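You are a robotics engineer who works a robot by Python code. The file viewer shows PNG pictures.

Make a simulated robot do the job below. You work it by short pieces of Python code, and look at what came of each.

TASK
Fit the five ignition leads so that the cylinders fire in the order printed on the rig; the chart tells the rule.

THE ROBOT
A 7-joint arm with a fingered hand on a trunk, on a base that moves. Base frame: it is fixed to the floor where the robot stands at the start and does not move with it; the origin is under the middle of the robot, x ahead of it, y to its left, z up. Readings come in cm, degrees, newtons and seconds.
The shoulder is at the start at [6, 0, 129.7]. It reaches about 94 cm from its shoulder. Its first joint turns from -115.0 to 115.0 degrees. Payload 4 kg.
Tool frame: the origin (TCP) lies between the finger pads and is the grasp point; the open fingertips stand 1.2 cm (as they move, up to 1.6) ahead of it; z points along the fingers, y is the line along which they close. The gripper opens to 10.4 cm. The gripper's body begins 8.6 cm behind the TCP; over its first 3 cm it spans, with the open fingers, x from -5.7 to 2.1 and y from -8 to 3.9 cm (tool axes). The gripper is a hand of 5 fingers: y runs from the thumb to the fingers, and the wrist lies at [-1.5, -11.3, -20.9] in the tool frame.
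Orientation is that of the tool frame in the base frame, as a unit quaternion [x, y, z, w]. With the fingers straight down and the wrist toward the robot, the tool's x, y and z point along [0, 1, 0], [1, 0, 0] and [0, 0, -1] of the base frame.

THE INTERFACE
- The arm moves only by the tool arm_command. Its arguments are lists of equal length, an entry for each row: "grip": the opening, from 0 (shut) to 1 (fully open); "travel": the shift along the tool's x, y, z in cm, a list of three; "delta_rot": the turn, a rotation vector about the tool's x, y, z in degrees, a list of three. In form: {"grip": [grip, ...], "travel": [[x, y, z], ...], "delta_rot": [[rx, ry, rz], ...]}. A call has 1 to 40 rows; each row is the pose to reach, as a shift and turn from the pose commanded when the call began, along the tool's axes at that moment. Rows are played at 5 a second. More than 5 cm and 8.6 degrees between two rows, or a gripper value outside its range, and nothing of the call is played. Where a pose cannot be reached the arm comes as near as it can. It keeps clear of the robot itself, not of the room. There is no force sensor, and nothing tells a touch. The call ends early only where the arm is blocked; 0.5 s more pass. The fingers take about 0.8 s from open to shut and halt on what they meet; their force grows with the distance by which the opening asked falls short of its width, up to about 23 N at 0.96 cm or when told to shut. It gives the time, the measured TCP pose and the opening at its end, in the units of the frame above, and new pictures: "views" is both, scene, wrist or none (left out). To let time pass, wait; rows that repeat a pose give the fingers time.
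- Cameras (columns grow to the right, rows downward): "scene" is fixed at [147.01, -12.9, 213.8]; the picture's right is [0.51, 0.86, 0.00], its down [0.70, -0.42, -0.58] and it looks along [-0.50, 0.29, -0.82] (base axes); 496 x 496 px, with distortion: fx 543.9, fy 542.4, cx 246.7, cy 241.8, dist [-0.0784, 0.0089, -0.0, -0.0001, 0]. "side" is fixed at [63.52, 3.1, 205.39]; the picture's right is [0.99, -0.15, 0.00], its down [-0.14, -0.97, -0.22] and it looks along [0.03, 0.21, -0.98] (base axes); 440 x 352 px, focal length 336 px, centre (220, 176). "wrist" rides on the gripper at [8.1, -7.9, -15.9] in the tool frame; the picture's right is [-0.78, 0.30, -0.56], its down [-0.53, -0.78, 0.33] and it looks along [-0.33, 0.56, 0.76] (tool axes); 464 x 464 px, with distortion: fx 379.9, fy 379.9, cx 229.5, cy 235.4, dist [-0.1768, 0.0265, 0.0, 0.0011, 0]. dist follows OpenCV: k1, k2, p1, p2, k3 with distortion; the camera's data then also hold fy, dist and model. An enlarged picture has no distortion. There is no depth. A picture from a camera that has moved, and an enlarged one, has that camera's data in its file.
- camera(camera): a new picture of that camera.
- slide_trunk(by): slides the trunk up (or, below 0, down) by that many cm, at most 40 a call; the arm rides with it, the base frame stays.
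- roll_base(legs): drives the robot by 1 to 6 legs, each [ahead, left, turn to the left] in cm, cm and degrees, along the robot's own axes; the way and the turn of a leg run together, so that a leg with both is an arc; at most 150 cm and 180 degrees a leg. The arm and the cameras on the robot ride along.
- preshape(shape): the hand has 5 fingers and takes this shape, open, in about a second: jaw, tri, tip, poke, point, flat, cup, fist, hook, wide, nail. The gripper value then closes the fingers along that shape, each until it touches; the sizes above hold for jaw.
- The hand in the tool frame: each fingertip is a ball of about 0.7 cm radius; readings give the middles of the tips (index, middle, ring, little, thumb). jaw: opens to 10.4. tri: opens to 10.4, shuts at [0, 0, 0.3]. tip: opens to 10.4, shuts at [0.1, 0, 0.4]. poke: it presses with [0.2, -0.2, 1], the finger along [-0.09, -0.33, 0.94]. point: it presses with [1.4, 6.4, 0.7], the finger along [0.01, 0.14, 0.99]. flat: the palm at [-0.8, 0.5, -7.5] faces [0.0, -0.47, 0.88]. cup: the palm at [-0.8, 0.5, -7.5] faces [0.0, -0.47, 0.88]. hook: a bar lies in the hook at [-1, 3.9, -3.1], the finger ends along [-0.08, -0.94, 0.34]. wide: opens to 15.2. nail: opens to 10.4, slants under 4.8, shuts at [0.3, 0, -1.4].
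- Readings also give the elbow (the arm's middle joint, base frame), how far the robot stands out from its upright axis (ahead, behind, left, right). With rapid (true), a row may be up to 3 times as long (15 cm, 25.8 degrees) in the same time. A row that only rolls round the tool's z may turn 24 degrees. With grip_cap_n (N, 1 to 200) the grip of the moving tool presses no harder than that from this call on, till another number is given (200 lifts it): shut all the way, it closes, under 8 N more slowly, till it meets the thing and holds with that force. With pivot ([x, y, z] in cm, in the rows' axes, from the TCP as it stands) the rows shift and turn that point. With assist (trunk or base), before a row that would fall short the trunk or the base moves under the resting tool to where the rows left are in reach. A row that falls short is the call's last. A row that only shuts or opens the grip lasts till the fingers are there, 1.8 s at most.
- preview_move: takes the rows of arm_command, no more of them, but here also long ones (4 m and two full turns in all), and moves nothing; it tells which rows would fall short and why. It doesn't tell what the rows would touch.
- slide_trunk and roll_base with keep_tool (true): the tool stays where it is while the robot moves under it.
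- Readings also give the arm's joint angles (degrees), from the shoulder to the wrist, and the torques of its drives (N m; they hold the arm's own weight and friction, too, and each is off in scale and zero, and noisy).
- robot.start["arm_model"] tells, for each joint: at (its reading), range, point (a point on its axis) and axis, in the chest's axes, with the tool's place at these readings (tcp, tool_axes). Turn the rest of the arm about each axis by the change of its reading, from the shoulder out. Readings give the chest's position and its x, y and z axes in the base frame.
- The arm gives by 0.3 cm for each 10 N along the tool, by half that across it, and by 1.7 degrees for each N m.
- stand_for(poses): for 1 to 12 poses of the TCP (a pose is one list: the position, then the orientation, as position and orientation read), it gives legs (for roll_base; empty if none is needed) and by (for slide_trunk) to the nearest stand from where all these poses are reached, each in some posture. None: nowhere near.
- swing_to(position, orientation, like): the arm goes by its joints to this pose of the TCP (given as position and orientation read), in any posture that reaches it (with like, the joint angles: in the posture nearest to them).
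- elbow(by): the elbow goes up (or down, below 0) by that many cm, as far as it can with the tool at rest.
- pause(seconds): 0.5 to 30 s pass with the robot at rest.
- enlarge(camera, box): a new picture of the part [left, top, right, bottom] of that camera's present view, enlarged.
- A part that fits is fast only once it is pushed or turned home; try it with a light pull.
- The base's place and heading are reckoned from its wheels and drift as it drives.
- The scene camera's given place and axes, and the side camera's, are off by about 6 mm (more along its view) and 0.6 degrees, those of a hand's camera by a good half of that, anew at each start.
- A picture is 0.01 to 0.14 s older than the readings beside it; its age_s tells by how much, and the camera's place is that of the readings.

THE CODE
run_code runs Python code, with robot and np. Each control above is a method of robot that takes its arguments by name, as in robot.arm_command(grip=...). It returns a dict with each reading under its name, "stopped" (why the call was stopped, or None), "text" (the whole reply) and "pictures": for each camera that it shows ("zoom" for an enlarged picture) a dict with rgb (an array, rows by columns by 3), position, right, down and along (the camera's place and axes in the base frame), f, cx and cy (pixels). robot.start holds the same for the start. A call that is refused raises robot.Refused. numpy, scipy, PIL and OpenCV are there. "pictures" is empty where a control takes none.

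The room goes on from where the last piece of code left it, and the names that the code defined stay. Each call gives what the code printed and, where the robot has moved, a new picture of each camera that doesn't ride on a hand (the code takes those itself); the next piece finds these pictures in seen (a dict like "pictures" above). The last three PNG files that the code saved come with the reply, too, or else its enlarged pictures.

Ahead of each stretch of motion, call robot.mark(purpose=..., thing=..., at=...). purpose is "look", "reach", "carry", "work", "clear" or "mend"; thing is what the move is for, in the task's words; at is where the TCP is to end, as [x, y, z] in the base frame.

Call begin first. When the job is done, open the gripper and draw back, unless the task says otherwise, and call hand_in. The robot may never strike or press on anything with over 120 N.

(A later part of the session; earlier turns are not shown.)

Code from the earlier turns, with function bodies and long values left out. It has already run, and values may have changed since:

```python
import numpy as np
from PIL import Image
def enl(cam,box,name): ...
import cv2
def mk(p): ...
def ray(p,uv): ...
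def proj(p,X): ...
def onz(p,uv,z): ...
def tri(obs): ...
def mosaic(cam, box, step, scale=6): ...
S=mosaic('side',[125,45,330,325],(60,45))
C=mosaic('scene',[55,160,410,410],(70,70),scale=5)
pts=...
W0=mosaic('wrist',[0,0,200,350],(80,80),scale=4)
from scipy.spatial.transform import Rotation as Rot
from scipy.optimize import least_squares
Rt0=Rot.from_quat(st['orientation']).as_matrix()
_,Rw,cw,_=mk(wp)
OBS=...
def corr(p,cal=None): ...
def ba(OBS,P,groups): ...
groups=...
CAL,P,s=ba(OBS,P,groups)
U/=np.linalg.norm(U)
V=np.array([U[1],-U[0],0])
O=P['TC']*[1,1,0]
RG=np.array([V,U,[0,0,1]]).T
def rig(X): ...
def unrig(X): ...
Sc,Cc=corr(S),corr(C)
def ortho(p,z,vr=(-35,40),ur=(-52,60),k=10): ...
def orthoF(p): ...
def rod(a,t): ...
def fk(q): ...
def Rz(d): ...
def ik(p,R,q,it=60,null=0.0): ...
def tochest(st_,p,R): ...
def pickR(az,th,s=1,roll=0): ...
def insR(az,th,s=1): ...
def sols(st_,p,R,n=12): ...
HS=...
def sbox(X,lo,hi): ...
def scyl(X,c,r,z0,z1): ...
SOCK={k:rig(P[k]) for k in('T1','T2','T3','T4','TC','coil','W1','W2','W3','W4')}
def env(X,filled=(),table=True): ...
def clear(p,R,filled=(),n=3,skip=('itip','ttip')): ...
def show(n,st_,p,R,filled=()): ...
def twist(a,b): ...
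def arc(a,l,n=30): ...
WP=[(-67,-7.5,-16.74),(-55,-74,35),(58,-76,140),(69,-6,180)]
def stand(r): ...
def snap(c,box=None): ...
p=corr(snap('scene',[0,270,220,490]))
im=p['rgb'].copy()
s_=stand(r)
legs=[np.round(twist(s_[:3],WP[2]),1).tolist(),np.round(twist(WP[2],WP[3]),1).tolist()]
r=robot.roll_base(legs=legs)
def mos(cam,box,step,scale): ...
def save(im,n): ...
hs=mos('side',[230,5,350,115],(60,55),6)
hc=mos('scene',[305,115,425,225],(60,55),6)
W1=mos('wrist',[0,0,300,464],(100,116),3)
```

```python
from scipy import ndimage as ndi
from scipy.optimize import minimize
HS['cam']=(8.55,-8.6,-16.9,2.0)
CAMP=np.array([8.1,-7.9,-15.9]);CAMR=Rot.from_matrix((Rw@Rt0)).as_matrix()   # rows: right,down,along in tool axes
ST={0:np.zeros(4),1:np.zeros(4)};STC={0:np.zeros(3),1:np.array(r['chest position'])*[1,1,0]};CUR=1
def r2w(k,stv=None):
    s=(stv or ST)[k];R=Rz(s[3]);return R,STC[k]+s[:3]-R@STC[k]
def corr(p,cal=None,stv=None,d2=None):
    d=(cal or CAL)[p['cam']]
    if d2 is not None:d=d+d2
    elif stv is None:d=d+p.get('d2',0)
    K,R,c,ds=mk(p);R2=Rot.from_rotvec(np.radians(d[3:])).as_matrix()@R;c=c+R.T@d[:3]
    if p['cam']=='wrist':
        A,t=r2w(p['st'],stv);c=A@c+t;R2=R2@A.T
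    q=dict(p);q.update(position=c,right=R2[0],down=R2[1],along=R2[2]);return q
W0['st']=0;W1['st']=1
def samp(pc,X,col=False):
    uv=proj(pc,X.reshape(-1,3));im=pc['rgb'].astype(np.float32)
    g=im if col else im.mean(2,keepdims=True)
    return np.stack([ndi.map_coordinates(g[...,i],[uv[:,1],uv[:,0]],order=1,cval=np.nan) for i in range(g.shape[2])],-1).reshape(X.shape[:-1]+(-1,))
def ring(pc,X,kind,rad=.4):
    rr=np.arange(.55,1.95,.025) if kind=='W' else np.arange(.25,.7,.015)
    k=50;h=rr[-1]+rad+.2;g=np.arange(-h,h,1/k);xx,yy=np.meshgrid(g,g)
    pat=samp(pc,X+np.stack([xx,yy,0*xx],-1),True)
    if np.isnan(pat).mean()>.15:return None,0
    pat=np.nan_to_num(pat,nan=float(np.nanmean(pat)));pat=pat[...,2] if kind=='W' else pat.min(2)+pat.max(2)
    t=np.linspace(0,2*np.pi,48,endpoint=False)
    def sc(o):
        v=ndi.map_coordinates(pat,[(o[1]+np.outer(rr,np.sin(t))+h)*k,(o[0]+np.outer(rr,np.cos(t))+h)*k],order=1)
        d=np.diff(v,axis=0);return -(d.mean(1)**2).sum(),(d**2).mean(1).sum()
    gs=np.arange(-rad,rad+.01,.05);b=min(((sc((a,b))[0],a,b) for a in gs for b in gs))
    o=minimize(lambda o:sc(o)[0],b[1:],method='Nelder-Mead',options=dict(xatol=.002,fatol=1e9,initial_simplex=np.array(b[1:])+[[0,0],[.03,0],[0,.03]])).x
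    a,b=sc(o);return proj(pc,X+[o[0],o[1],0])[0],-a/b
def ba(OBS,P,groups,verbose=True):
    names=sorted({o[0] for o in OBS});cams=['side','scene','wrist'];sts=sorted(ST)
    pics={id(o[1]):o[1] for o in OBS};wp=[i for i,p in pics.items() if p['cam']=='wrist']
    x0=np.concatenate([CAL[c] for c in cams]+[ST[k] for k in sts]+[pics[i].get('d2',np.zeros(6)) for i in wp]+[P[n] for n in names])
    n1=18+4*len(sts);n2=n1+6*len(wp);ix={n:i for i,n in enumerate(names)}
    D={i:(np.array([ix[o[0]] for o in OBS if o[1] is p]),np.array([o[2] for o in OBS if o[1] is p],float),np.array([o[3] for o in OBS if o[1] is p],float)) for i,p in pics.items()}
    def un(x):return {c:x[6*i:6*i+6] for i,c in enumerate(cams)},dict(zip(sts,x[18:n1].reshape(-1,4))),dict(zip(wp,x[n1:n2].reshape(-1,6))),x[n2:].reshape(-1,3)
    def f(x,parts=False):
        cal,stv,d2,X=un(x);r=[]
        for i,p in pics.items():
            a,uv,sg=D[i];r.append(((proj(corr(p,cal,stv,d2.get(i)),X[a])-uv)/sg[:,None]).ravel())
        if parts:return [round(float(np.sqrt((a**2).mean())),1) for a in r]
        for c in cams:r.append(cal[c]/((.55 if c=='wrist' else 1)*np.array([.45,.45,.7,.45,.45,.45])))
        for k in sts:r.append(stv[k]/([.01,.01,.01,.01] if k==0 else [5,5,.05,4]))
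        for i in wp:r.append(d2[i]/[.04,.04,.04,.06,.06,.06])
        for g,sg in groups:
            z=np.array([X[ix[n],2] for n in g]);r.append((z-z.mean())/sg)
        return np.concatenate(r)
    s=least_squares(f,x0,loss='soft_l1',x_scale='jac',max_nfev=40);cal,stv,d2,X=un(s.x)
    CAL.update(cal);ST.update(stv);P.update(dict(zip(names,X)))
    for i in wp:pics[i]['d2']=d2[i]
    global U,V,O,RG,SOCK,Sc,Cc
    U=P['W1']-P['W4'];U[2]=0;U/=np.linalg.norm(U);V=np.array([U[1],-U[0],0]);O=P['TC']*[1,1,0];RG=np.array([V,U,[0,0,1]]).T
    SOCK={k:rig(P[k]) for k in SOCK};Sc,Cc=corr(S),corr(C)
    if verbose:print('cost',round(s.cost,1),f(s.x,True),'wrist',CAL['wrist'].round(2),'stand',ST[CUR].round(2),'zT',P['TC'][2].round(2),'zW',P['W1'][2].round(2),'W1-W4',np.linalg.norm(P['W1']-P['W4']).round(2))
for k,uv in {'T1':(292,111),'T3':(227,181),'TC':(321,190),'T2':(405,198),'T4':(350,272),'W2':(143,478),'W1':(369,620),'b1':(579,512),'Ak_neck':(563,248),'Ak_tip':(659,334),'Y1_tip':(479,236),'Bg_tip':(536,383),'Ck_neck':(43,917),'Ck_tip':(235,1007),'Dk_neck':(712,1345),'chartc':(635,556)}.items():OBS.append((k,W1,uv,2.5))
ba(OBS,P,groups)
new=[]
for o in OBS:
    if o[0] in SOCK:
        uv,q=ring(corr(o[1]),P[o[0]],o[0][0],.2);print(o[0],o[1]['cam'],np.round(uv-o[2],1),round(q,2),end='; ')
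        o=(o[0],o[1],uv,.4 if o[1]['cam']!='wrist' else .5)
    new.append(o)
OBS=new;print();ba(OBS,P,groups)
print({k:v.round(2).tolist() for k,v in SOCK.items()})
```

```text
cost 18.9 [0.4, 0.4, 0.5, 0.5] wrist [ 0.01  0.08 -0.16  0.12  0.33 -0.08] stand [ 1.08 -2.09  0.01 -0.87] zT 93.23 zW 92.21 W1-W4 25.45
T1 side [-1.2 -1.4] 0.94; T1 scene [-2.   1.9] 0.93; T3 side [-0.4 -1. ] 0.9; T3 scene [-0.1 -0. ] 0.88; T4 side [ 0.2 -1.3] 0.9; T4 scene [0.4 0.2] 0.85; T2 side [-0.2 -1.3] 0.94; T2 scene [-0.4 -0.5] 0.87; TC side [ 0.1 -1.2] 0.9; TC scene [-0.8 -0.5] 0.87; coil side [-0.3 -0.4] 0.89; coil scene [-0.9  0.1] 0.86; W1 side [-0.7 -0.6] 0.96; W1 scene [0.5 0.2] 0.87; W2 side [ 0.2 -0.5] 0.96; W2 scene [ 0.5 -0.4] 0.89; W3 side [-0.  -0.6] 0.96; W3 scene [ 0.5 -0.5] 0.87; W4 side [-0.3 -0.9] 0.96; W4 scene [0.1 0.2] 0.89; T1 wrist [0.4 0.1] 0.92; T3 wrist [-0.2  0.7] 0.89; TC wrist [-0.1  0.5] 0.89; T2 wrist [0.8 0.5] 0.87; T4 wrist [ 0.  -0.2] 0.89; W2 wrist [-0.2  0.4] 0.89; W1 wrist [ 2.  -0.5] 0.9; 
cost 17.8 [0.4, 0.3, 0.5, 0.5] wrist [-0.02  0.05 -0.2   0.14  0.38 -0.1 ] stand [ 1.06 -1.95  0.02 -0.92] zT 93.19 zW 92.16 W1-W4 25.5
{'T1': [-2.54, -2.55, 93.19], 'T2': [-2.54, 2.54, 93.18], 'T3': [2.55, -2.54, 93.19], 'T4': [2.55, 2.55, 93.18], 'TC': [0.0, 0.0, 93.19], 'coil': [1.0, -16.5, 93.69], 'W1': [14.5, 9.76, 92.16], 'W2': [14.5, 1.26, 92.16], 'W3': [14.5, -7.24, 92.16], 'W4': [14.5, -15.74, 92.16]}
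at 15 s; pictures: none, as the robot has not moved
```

```python
from scipy.spatial.transform import Slerp
from scipy.interpolate import PchipInterpolator
def toolpose(p):
    # tool pose in the reading frame from a wrist picture
    _,Rc,c,_=mk(p);R=Rc.T@CAMR;return c-R@CAMP,R
def rd2rig(p,R):
    A,t=r2w(CUR);return rig(A@p+t),RG.T@A@R
def rig2rd(p,R):
    A,t=r2w(CUR);return A.T@(unrig(p)-t),A.T@RG@R
def wsnap(box=None):
    p=snap('wrist',box);p['st']=CUR;p['r']=LAST;return p
def wmos(box=(0,0,348,464),scale=3):
    n=int(464/scale)-12
    nx=int(np.ceil((box[2]-box[0])/n));ny=int(np.ceil((box[3]-box[1])/n))
    p=mos('wrist',box,(np.ceil((box[2]-box[0])/nx),np.ceil((box[3]-box[1])/ny)),scale);p['st']=CUR;p['r']=LAST;return p
def meas():
    p=snap('wrist');_,R=toolpose(p);return np.array(LAST['position']),R
def now():return rd2rig(*meas())
def stand(r=None):
    r=r or LAST;p,R=rd2rig(np.array(r['chest position']),np.array(r['chest axes']).T);return (p[0],p[1],np.degrees(np.arctan2(R[1,0],R[0,0])),p[2])
LAST=r;CMD=meas();GRIP=1.0
def plan(wps,start=None,v=4.2,w=7.8,ease=True):
    # wps: (pos,R,grip[,speed]) in the rig frame; smooth curve through them
    p0,R0=start or now();L=[(p0,R0,GRIP,v)]+[(np.array(a[0],float),a[1],a[2],a[3] if len(a)>3 else v) for a in wps]
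    seg=[max(np.linalg.norm(b[0]-a[0])/v,np.degrees(Rot.from_matrix(b[1]@a[1].T).magnitude())/w,.05) for a,b in zip(L,L[1:])]
    T=np.r_[0,np.cumsum(seg)];t=np.linspace(0,T[-1],600)
    pp=PchipInterpolator(T,np.array([a[0] for a in L]))(t);RR=Slerp(T,Rot.from_matrix([a[1] for a in L]))(t);gg=np.interp(t,T,[a[2] for a in L])
    vv=np.array([L[min(np.searchsorted(T,x,'right'),len(L)-1)][3] for x in t[:-1]])
    c=np.maximum(np.linalg.norm(np.diff(pp,axis=0),axis=1)/vv,np.degrees((RR[1:]*RR[:-1].inv()).magnitude())/w);c=np.r_[0,np.cumsum(c+1e-9)]
    n=int(np.ceil(c[-1]));st_=np.ones(max(n,1))
    if ease and n>=3:st_=np.r_[.5,np.ones(max(n-1,1)),.6,.25]
    s=np.cumsum(st_)/st_.sum()*c[-1];i=np.clip(np.searchsorted(c,s-1e-9),0,599);i[-1]=599
    return [(pp[k],RR[int(k)].as_matrix(),float(gg[k])) for k in i]
def rows(path,base=None):
    p0,R0=base or meas();out=dict(grip=[],travel=[],delta_rot=[])
    for p,R,g in path:
        p,R=rig2rd(p,R);out['grip'].append(round(float(np.clip(g,0,1)),4));out['travel'].append((R0.T@(p-p0)).round(3).tolist());out['delta_rot'].append(np.degrees(Rot.from_matrix(R0.T@R).as_rotvec()).round(3).tolist())
    return out
FILLED=[]
def check(path,filled=None):
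    f=FILLED if filled is None else filled
    cl=sorted([clear(p,R,f,1)[0]+(i,) for i,(p,R,g) in enumerate(path)]);print(len(path),'rows; clearance',cl[:2])
    pv=robot.preview_move(**rows(path[:40]));print('preview:',pv['text'][:400])
def run(path,base=None,**kw):
    global LAST,CMD,GRIP
    b=base or meas()
    for i in range(0,len(path),40):
        pa=path[i:i+40];LAST=robot.arm_command(**rows(pa,b),**kw);b=rig2rd(*pa[-1][:2])
        if LAST['stopped']:print('STOPPED',LAST['text']);break
    CMD=b;GRIP=path[-1][2];p,R=now()
    print('t',LAST['t'],'at',p.round(2),'err',(p-path[-1][0]).round(2),np.degrees(Rot.from_matrix(R@path[-1][1].T).as_rotvec()).round(2),'w',LAST['gripper_width'],'tips',LAST['fingertips'][0],LAST['fingertips'][4],'q',LAST['joint angles'],'tq',LAST['joint torques'])
    ex={k:v for k,v in LAST.items() if k not in robot.start}
    if ex:print(ex)
def mark(pu,th,p):robot.mark(purpose=pu,thing=th,at=rig2rd(np.array(p,float),np.eye(3))[0].round(1).tolist())
def toolcam(p):
    # the wrist picture's camera in the tool frame
    d=CAL['wrist'];R=Rot.from_rotvec(np.radians(d[3:])).as_matrix()@CAMR;q=dict(p);q.update(position=CAMP+CAMR.T@d[:3],right=R[0],down=R[1],along=R[2]);return q
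def drawtips(p,im=None):
    q=toolcam(p);im=p['rgb'].copy() if im is None else im
    for i in(0,4):
        X=np.array(p['r']['fingertips'][i]);d=X-q['position'];a=np.cross(d,[0,0,1]);a/=np.linalg.norm(a);b=np.cross(d,a);b/=np.linalg.norm(b);t=np.linspace(0,6.3,40)[:,None]
        cv2.polylines(im,[(proj(q,X+.7*(a*np.cos(t)+b*np.sin(t)))*16).astype(np.int32)],True,(0,255,0),1,cv2.LINE_AA,4)
    return im
a=wsnap([225,175,305,255]);b=wsnap([150,370,230,450]);save(np.hstack([drawtips(a),drawtips(b)]),'a.png')
print(np.round(stand(),1),now()[0]);print(rig(P['Ck_tip']),rig(P['Ck_neck']),rig(P['chartc']))
PIN=np.array([.05,0,.35])
def bootaxis(n):
    a=rig(P[n+'_tip'])-rig(P[n+'_neck']);a[2]=0;a/=np.linalg.norm(a);return rig(P[n+'_neck']),a,np.degrees(np.arctan2(a[1],a[0]))
nk,a_,az=bootaxis('Ck');Rg=pickR(az,45,-1,0);pg=nk+a_*2.6-Rg@PIN
path=plan([(pg+[1.5,0,11],Rg,.33)]);check(path)
```

```text
[ 69.5  -6.4 178.9 129.8] [ 27.75808977  14.79514211 112.40547458]
[25.8918139  13.78844412 80.71569945] [25.80041067  6.14158056 80.76778793] [-5.36425888 21.6224118  79.90314321]
8 rows; clearance [(2.3, 'cover', 'iPIP', 7), (2.8, 'cover', 'iPIP', 6)]
preview: every row is in reach
fingertips at the last pose, as now bent (base frame): [[79.0, 42.5, 91.9], [85.7, 41.7, 96.0], [85.9, 42.3, 97.7], [85.9, 42.7, 98.9], [90.3, 46.0, 91.9]]
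at 15 s; pictures: scene, side, a.png
```

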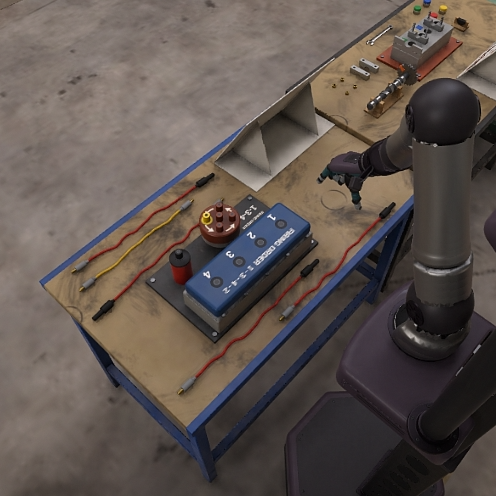

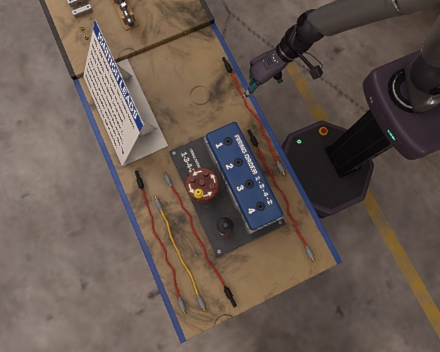

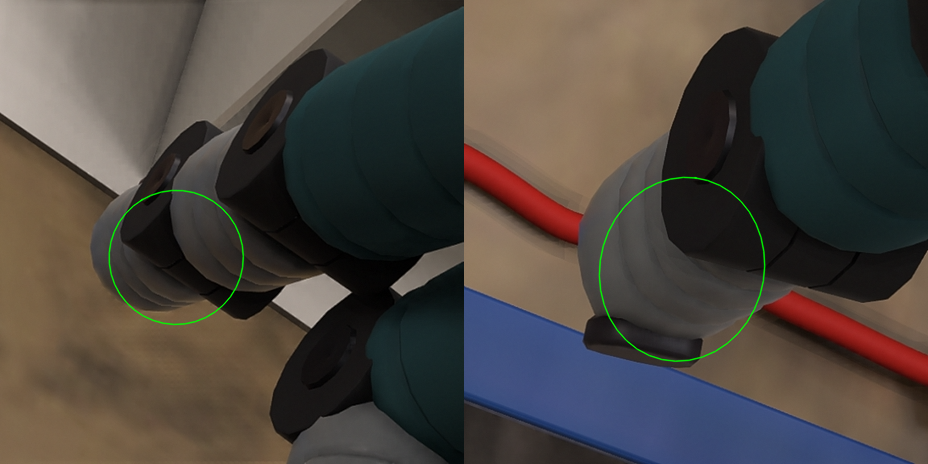

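```python
TIPOBS=[(a,np.array(LAST['fingertips'][0]),(157,245),8),(b,np.array(LAST['fingertips'][4]),(198,255),10)]
import inspect
def toolcam(p,d=None):
    d=CAL['wrist'] if d is None else d;R=Rot.from_rotvec(np.radians(d[3:])).as_matrix()@CAMR;q=dict(p);q.update(position=CAMP+CAMR.T@d[:3],right=R[0],down=R[1],along=R[2]);return q
def ba(verbose=True):
    names=sorted({o[0] for o in OBS});cams=['side','scene','wrist'];sts=sorted(ST)
    pics={id(o[1]):o[1] for o in OBS};wp=[i for i,p in pics.items() if p['cam']=='wrist']
    x0=np.concatenate([CAL[c] for c in cams]+[ST[k] for k in sts]+[pics[i].get('d2',np.zeros(6)) for i in wp]+[P[n] for n in names])
    n1=18+4*len(sts);n2=n1+6*len(wp);ix={n:i for i,n in enumerate(names)}
    D={i:(np.array([ix[o[0]] for o in OBS if o[1] is p]),np.array([o[2] for o in OBS if o[1] is p],float),np.array([o[3] for o in OBS if o[1] is p],float)) for i,p in pics.items()}
    def un(x):return {c:x[6*i:6*i+6] for i,c in enumerate(cams)},dict(zip(sts,x[18:n1].reshape(-1,4))),dict(zip(wp,x[n1:n2].reshape(-1,6))),x[n2:].reshape(-1,3)
    cache={}
    def f(x,parts=False):
        cal,stv,d2,X=un(x);r=[]
        for i,p in pics.items():
            a,uv,sg=D[i];key=np.concatenate([cal[p['cam']],stv.get(p.get('st'),[]),d2.get(i,[]),X[a].ravel()]).tobytes()
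            if (i,key) not in cache:cache[i,key]=((proj(corr(p,cal,stv,d2.get(i)),X[a])-uv)/sg[:,None]).ravel()
            r.append(cache[i,key])
        r.append(np.concatenate([(proj(toolcam(p,cal['wrist']),Xt)[0]-uv)/sg for p,Xt,uv,sg in TIPOBS]))
        if parts:return [round(float(np.sqrt((a**2).mean())),1) for a in r]
        for c in cams:r.append(cal[c]/((.55 if c=='wrist' else 1)*np.array([.45,.45,.7,.45,.45,.45])))
        for k in sts:r.append(stv[k]/([.01,.01,.01,.01] if k==0 else [5,5,.05,4]))
        for i in wp:r.append(d2[i]/[.04,.04,.04,.06,.06,.06])
        for g,sg in groups:
            z=np.array([X[ix[n],2] for n in g]);r.append((z-z.mean())/sg)
        r.append([(np.linalg.norm(X[ix['W1']]-X[ix['W4']])-25.5)/.03])
        return np.concatenate(r)
    s=least_squares(f,x0,loss='soft_l1',x_scale='jac',max_nfev=25);cal,stv,d2,X=un(s.x)
    CAL.update(cal);ST.update(stv);P.update(dict(zip(names,X)))
    for i in wp:pics[i]['d2']=d2[i]
    global U,V,O,RG,SOCK,Sc,Cc,ZT
    U=P['W1']-P['W4'];U[2]=0;U/=np.linalg.norm(U);V=np.array([U[1],-U[0],0]);O=P['TC']*[1,1,0];RG=np.array([V,U,[0,0,1]]).T
    SOCK={k:rig(P[k]) for k in SOCK};Sc,Cc=corr(S),corr(C)
    ZT=np.mean([P[k][2]-(1.08 if k[1]=='k' else .85) for k in pts if 'neck' in k])
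    if verbose:print('cost',round(s.cost,1),f(s.x,True),'wrist',CAL['wrist'].round(2),'stand',ST[CUR].round(2),'zT',P['TC'][2].round(2),'zW',P['W1'][2].round(2),'table',ZT.round(2),'last d2',d2[wp[-1]].round(2))
def env(X,filled=(),table=True):
    X=X-[0,0,SOCK['W1'][2]-92.2];dz=SOCK['W1'][2]-92.2
    e={'plate':sbox(X,(-5.9,-25,79),(22,19,81)),'head':sbox(X,(7.8,-22.4,80),(21.2,16.4,87.5)),'cover':sbox(X,(8.4,-21.7,80),(20.6,15.7,92.2)),
    'dist':scyl(X,(0,0),5.8,80,91.2),'coilb':scyl(X,SOCK['coil'],2.9,80,91.8),'table':sbox(X,(-29.4,-45.7,0),(34.4,67,79.8))}
    n=np.array([-24.3,13.6])/np.hypot(24.3,13.6)
    e['chart']=np.maximum.reduce([(X[:,[0,2]]-[-23.8,81.2])@n,X[:,0]+5.3-(X[:,2]-80)*(-4.7/26),21-X[:,1],X[:,2]-106])
    for k,s in SOCK.items():
        h=s[2]-dz
        if k in filled:e[k]=np.minimum(scyl(X,s,1.08 if k[0]=='W' else .9,85,h+3.6),scyl(X,s,.45,85,h+7))
        elif k[0]!='W':e[k]=scyl(X,s,.95,85,h)
    return e
ba()
nk,a_,az=bootaxis('Ck');Rg=pickR(az,45,-1,0);pg=nk+a_*2.6-Rg@PIN
path=plan([(pg+[1.5,0,13],Rg,.33)]);check(path)
mark('reach','black boot of the red lead behind the engine',pg)
run(path)
W2=wmos();save(drawtips(W2),'a.png')
```

```text
cost 18.3 [0.4, 0.3, 0.5, 0.5, 0.2] wrist [ 0.15  0.16 -0.19  0.12  0.37 -0.1 ] stand [ 1.06 -2.3   0.01 -0.91] zT 93.24 zW 92.21 table 79.82 last d2 [ 0.   -0.   -0.01 -0.01  0.   -0.01]
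8 rows; clearance [(3.8, 'cover', 'iDIP', 7), (4.2, 'cover', 'iDIP', 6)]
preview: every row is in reach
fingertips at the last pose, as now bent (base frame): [[78.9, 42.7, 94.0], [85.7, 41.8, 98.1], [85.8, 42.5, 99.8], [85.9, 42.9, 101.0], [90.2, 46.2, 94.0]]
t 18.0 at [27.41  8.44 94.18] err [ 0.08 -0.08  0.08] [-0.11  0.3  -0.01] w 3.55 tips [0.02, 2.41, 0.43] [-0.07, -2.45, 0.27] q [-39.3, 78.4, -35.2, 126.1, 31.0, -40.5, -7.3] tq [-0.94, -14.82, -4.51, 3.29, 0.41, -0.82, 0.11]
{"joints allow a turn about the tool's z of": [320.0, -70.0]}
at 18 s; pictures: scene, side, a.png
```

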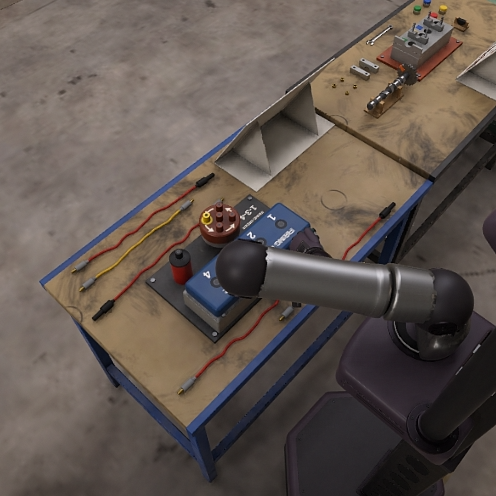

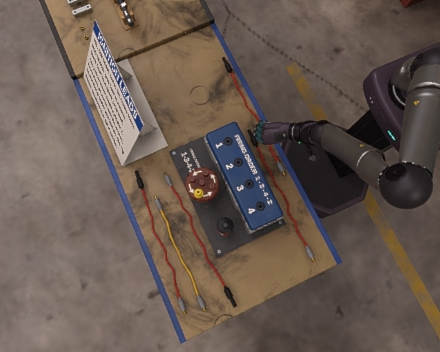

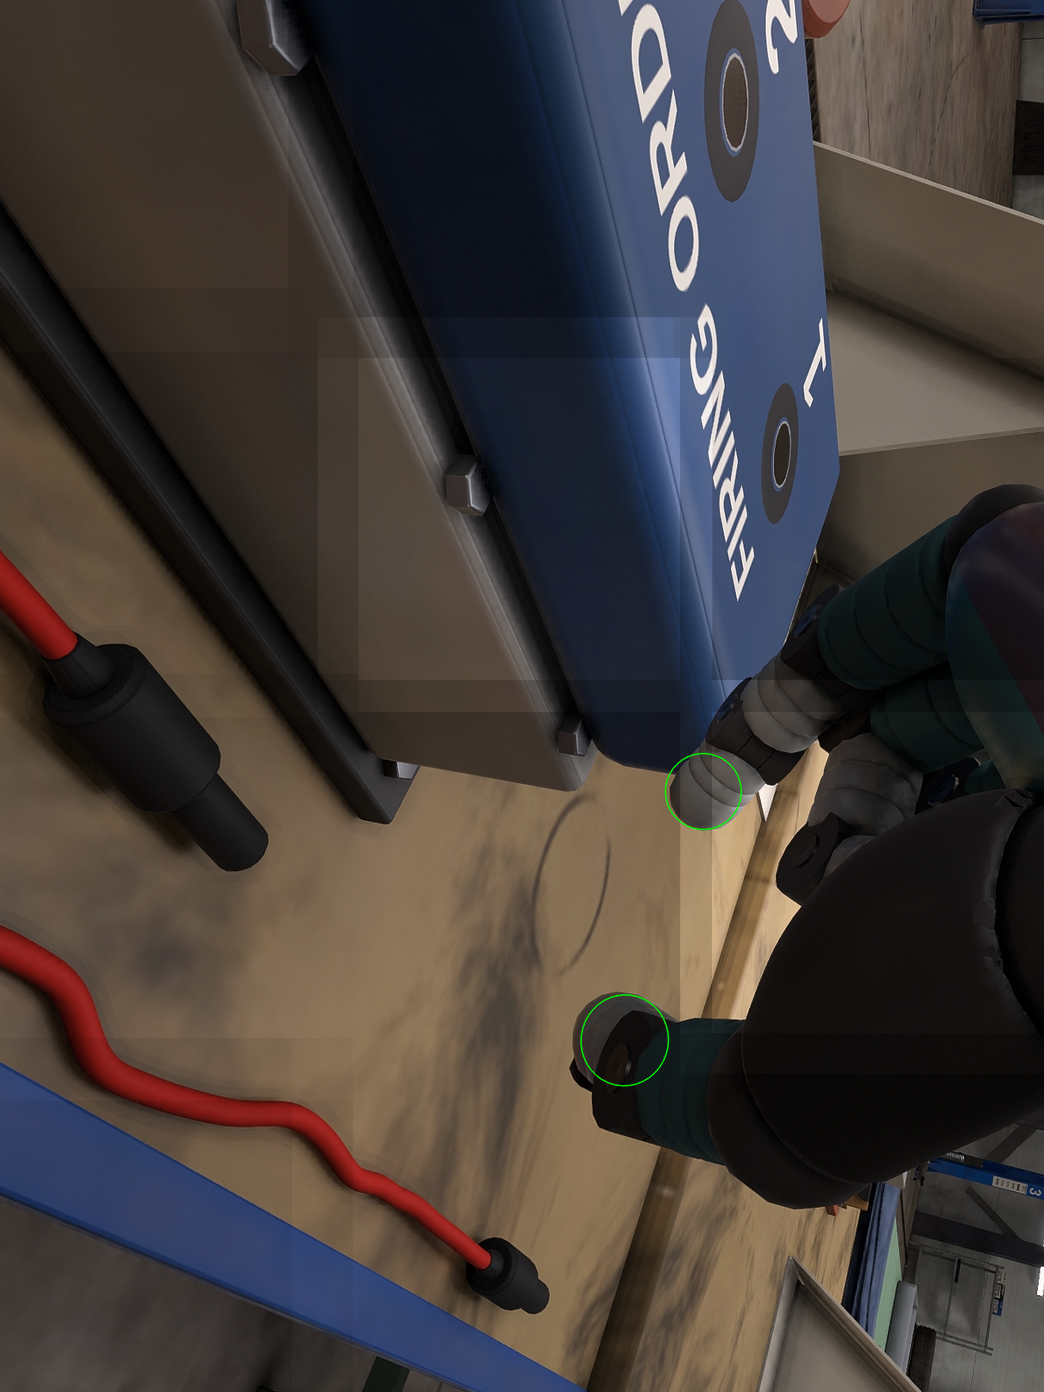

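```python
BOOT={'k':[(0,.36),(1.0,.55),(1.25,1.08),(4.55,1.08),(4.56,.67),(7.85,.67)],'g':[(0,.36),(1.0,.52),(1.2,.86),(4.45,.86),(4.46,.4),(5.6,.4),(5.95,.08)]}
def drawboot(pc,im,nk,a,kind,col=(0,255,0)):
    e1=np.cross(a,[.3,.5,.81]);e1/=np.linalg.norm(e1);e2=np.cross(a,e1);t=np.linspace(0,2*np.pi,40)[:,None]
    for s,rr in BOOT[kind]:
        cv2.polylines(im,[(proj(pc,nk+a*s+rr*(e1*np.cos(t)+e2*np.sin(t)))*16).astype(np.int32)],True,col,1,cv2.LINE_AA,4)
    return im
def addrings(p,names,rad=.4):
    for k in names:
        uv,q=ring(corr(p),P[k],k[0],rad)
        if uv is None:continue
        print(k,np.round(uv-proj(corr(p),P[k])[0],1),round(q,2),end='; ')
        if q>.6:OBS.append((k,p,uv,.7))
    print()
addrings(W2,['W1','W2'],.6)
print(proj(corr(W2),[P['Ck_neck'],P['Dk_neck']]))
OBS+=[('Ck_neck',W2,(63,647),3),('Dk_neck',W2,(482,1260),3)]
ba()
nk,a_,az=bootaxis('Ck');print(nk,az)
im=drawboot(corr(W2),W2['rgb'].copy(),unrig(nk),RG@a_,'k')
z1=snap('side',[235,110,295,158]);im2=drawboot(corr(z1),z1['rgb'].copy(),unrig(nk),RG@a_,'k')
im3=drawboot(corr(W1),W1['rgb'].copy(),unrig(nk),RG@a_,'k')
save(np.hstack([im[560:912,0:350],im2,im3[780:1132,0:300]]),'a.png')
```

```text
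W1 [8.5 7.9] 0.67; 
[[  53.4830494   643.85991346]
 [ 478.76088487 1259.01622742]]
cost 20.5 [0.4, 0.4, 0.5, 0.5, 0.4, 0.7] wrist [ 0.14  0.09 -0.43  0.11  0.31 -0.01] stand [ 0.84 -2.25  0.01 -0.93] zT 93.49 zW 92.47 table 80.04 last d2 [-0.01 -0.01 -0.   -0.01  0.01  0.02]
[25.74505162  6.11994291 81.00776425] 89.11981030109806
at 18 s; pictures: a.png
```

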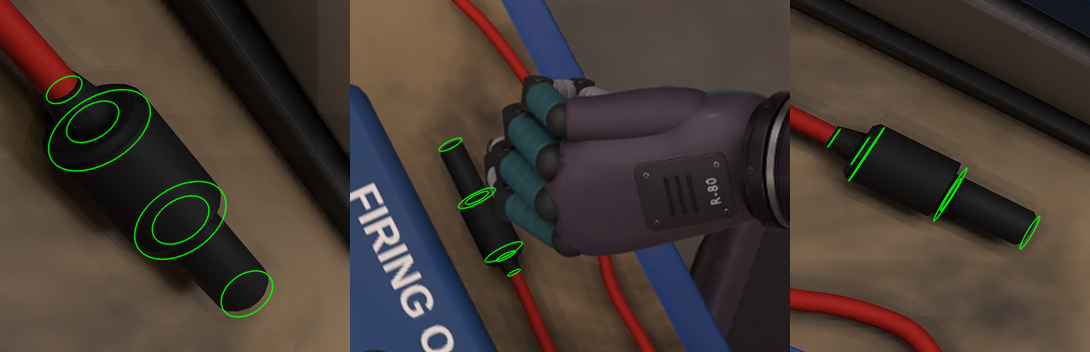

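```python
BOOT['k']=[(0,.36),(1.0,.55),(1.25,1.05),(4.45,1.05),(4.46,.65),(7.7,.65)]
p,R=now()
z1=snap('side',[245,115,285,147]);q=corr(z1);im=z1['rgb'].copy()
for k,h in HS.items():
    X=unrig(p+R@np.array(h[:3]));uv=proj(q,X)[0];rr=h[3]*q['f']/((X-q['position'])@q['along'])
    cv2.circle(im,tuple(int(x) for x in uv),int(rr),(0,255,0),1)
save(np.hstack([cv2.resize(im,None,fx=2,fy=2),cv2.resize(z1['rgb'],None,fx=2,fy=2)]),'a.png')
q=toolcam(W2)
for n,uv,x in(('iPIP',(808,622),1.5),('iDIP',(727,713),1.1),('tIP',(617,1070),1.0),('mD',(801,852),-.1)):
    c,v=ray(q,uv);print(n,(c+v*(x-c[0])/v[0]).round(2))
print(LAST['fingertips'])
```

```text
iPIP [ 1.5   3.24 -4.14]
iDIP [ 1.1   2.74 -1.66]
tIP [ 1.   -3.66 -2.01]
mD [-0.1   0.19 -3.25]
[[0.02, 2.41, 0.43], [-0.91, -0.43, -4.62], [-2.5, -0.71, -5.55], [-3.55, -0.81, -6.07], [-0.07, -2.45, 0.27]]
at 18 s; pictures: a.png
```

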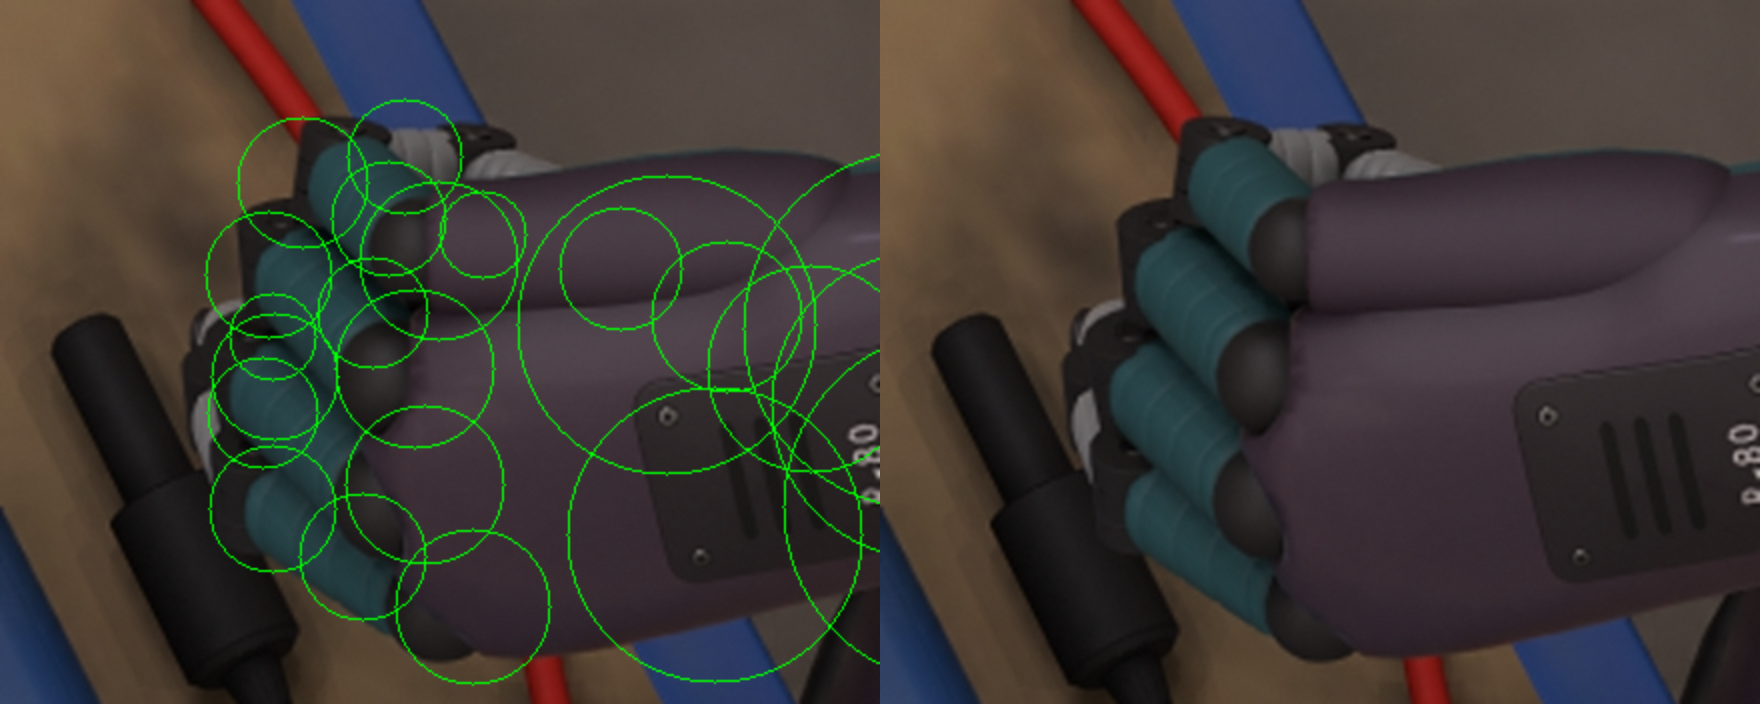

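```python
PIN=np.array([0,0,.35])
Rg=pickR(az,45,-1,7);pg=nk+a_*2.65-Rg@PIN+[.1,0,.17]
path=plan([(pg+[.7,0,5],Rg,.28,3),(pg+[.1,0,1.8],Rg,.28,1.6),(pg,Rg,.28,.9)]);check(path)
run(path)
W3=wmos((120,160,348,400),4);im=drawtips(W3);im=drawboot(corr(W3),im,unrig(nk),RG@a_,'k',(255,255,0));save(im,'a.png')
save(snap('side',[235,110,295,158]),'b.png')
```

```text
9 rows; clearance [(0.1, 'head', 'iPIP', 7), (0.1, 'head', 'iPIP', 8)]
preview: every row is in reach
fingertips at the last pose, as now bent (base frame): [[80.8, 43.4, 81.4], [84.9, 41.6, 85.3], [85.2, 42.3, 86.9], [85.3, 42.7, 88.1], [85.5, 44.8, 80.9]]
t 20.1 at [25.86  8.51 81.47] err [-0.05 -0.01  0.05] [ 0.29 -0.29  0.04] w 2.85 tips [0.09, 2.2, 0.39] [0.01, -2.35, 0.32] q [-38.1, 101.0, -27.6, 106.4, 48.7, -47.0, -8.1] tq [-1.43, -13.9, -4.41, 4.07, 0.55, -0.6, 0.11]
{"joints allow a turn about the tool's z of": [300.0, -90.0]}
at 20 s; pictures: scene, side, a.png, b.png
```

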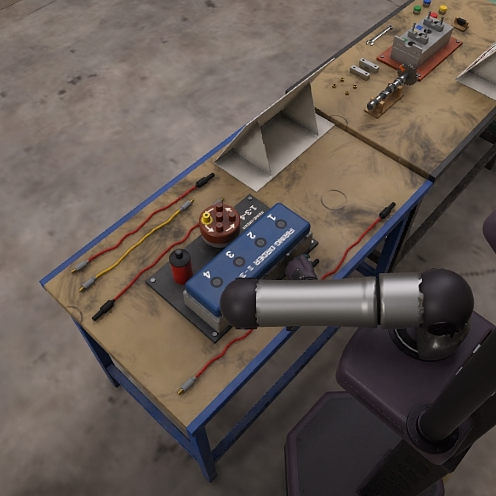

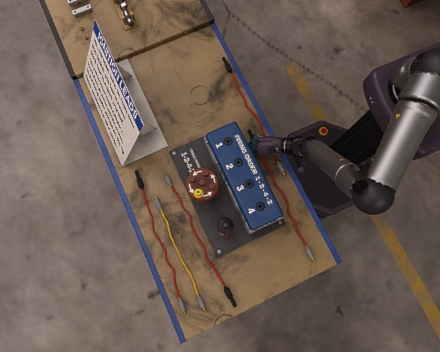

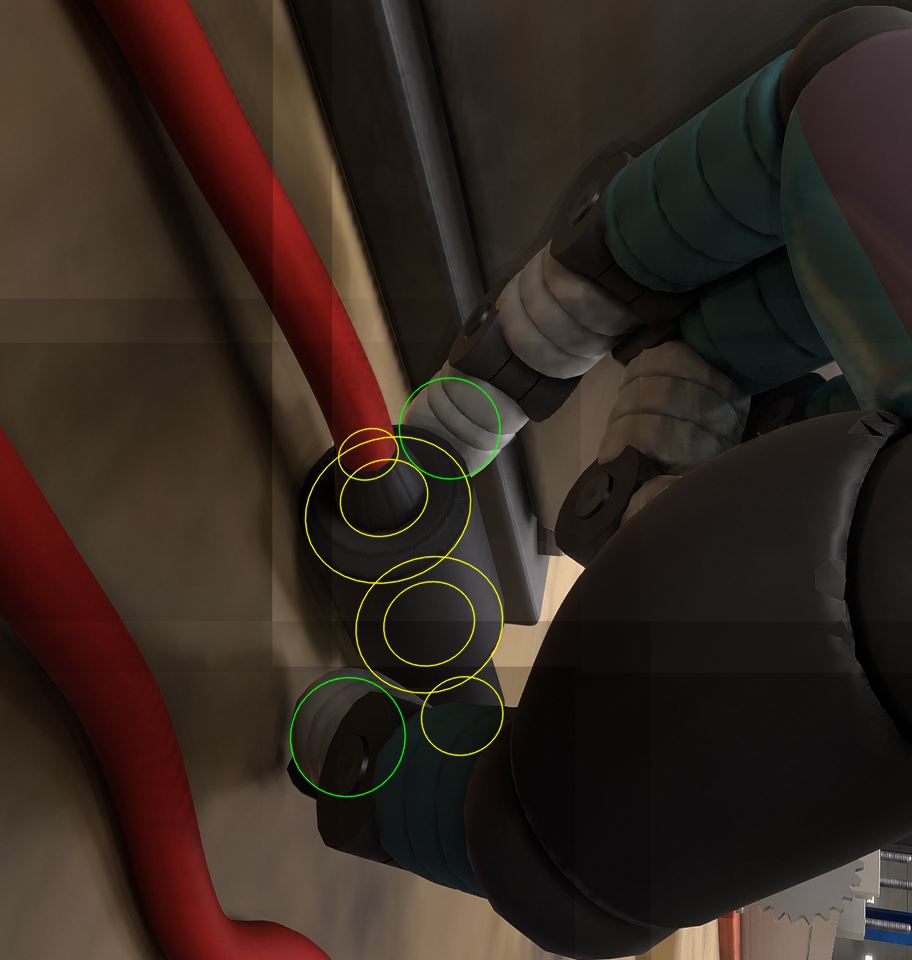

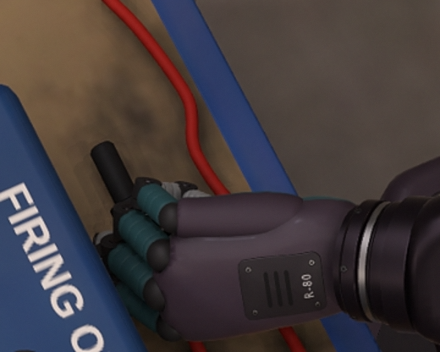

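```python
def setgrip(g,n=1,**kw):
    p,R=rd2rig(*CMD);run([(p,R,g)]*n,base=CMD,**kw)
setgrip(0)
W3=wmos((120,160,348,400),4);im=drawtips(W3);save(im,'a.png')
```

```text
t 21.6 at [25.9   8.53 81.43] err [-0.02  0.01  0.01] [ 0.27 -0.3   0.04] w 1.65 tips [0.06, 1.46, 0.38] [0.01, -1.51, 0.2] q [-38.1, 101.1, -27.6, 106.4, 48.7, -47.1, -8.1] tq [-0.93, -14.75, -4.97, 3.56, 0.59, -0.83, 0.17]
{"joints allow a turn about the tool's z of": [300.0, -90.0]}
at 22 s; pictures: scene, side, a.png
```

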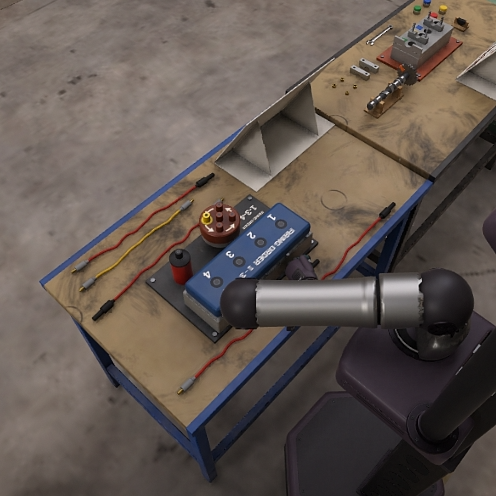

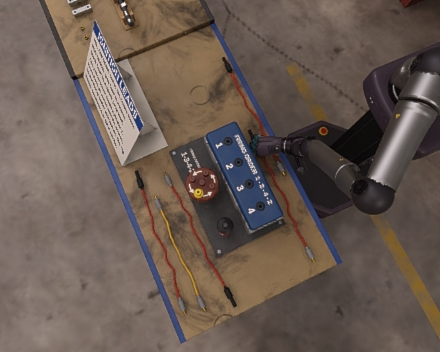

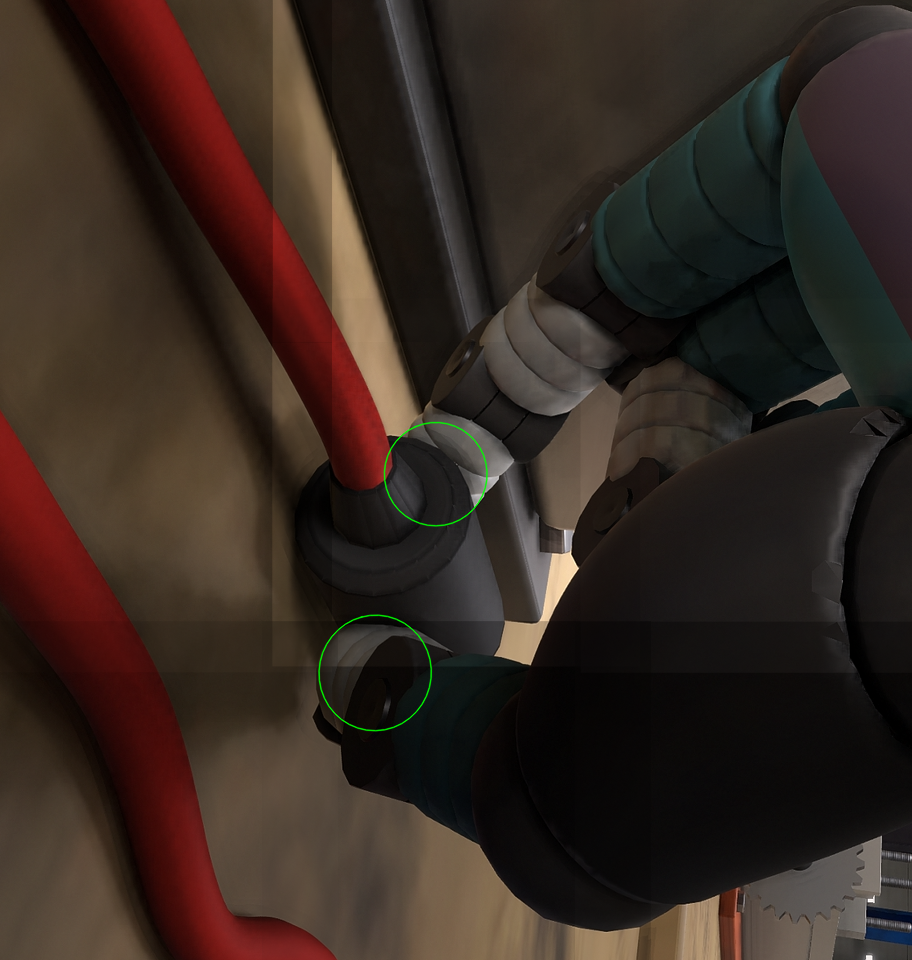

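```python
def slerp(Ra,Rb,t):return Slerp([0,1],Rot.from_matrix([Ra,Rb]))(t).as_matrix()
p,R=now();Ri=insR(225,45,-1);pi_=SOCK['W3']+[0,0,5.05+2.5]-Ri@PIN
path=plan([(p+[.8,0,4],R,0,2),([27.5,6,94],slerp(R,Ri,.12),0),([23,-1,102.5],slerp(R,Ri,.62),0),(pi_+[.8,.4,1.5],slerp(R,Ri,.97),0),(pi_,Ri,0,1.5)]);check(path)
mark('carry','black boot to spark plug well 3',SOCK['W3']+[0,0,2.05])
run(path)
W4=wmos();save(drawtips(W4),'a.png')
save(mos('side',[190,120,330,290],(70,57),5),'b.png');save(mos('scene',[170,190,330,400],(80,70),4),'c.png')
```

```text
18 rows; clearance [(0.3, 'head', 'iPIP', 0), (0.7, 'head', 'iPIP', 1)]
preview: every row is in reach
fingertips at the last pose, as now bent (base frame): [[75.9, 26.0, 100.1], [79.7, 29.5, 103.5], [80.8, 30.9, 102.9], [81.4, 31.8, 102.5], [78.7, 24.9, 100.2]]
t 25.8 at [ 14.86  -6.91 100.29] err [0.19 0.16 0.02] [-0.16 -0.03  0.02] w 1.64 tips [0.06, 1.46, 0.38] [0.0, -1.48, 0.17] q [1.0, 56.8, -3.3, 123.0, -4.3, -55.7, 62.5] tq [-1.51, -16.7, -0.21, -0.29, 0.05, -1.31, 0.09]
{"joints allow a turn about the tool's z of": [230.0, -300.0]}
at 26 s; pictures: scene, side, a.png, b.png, c.png
```

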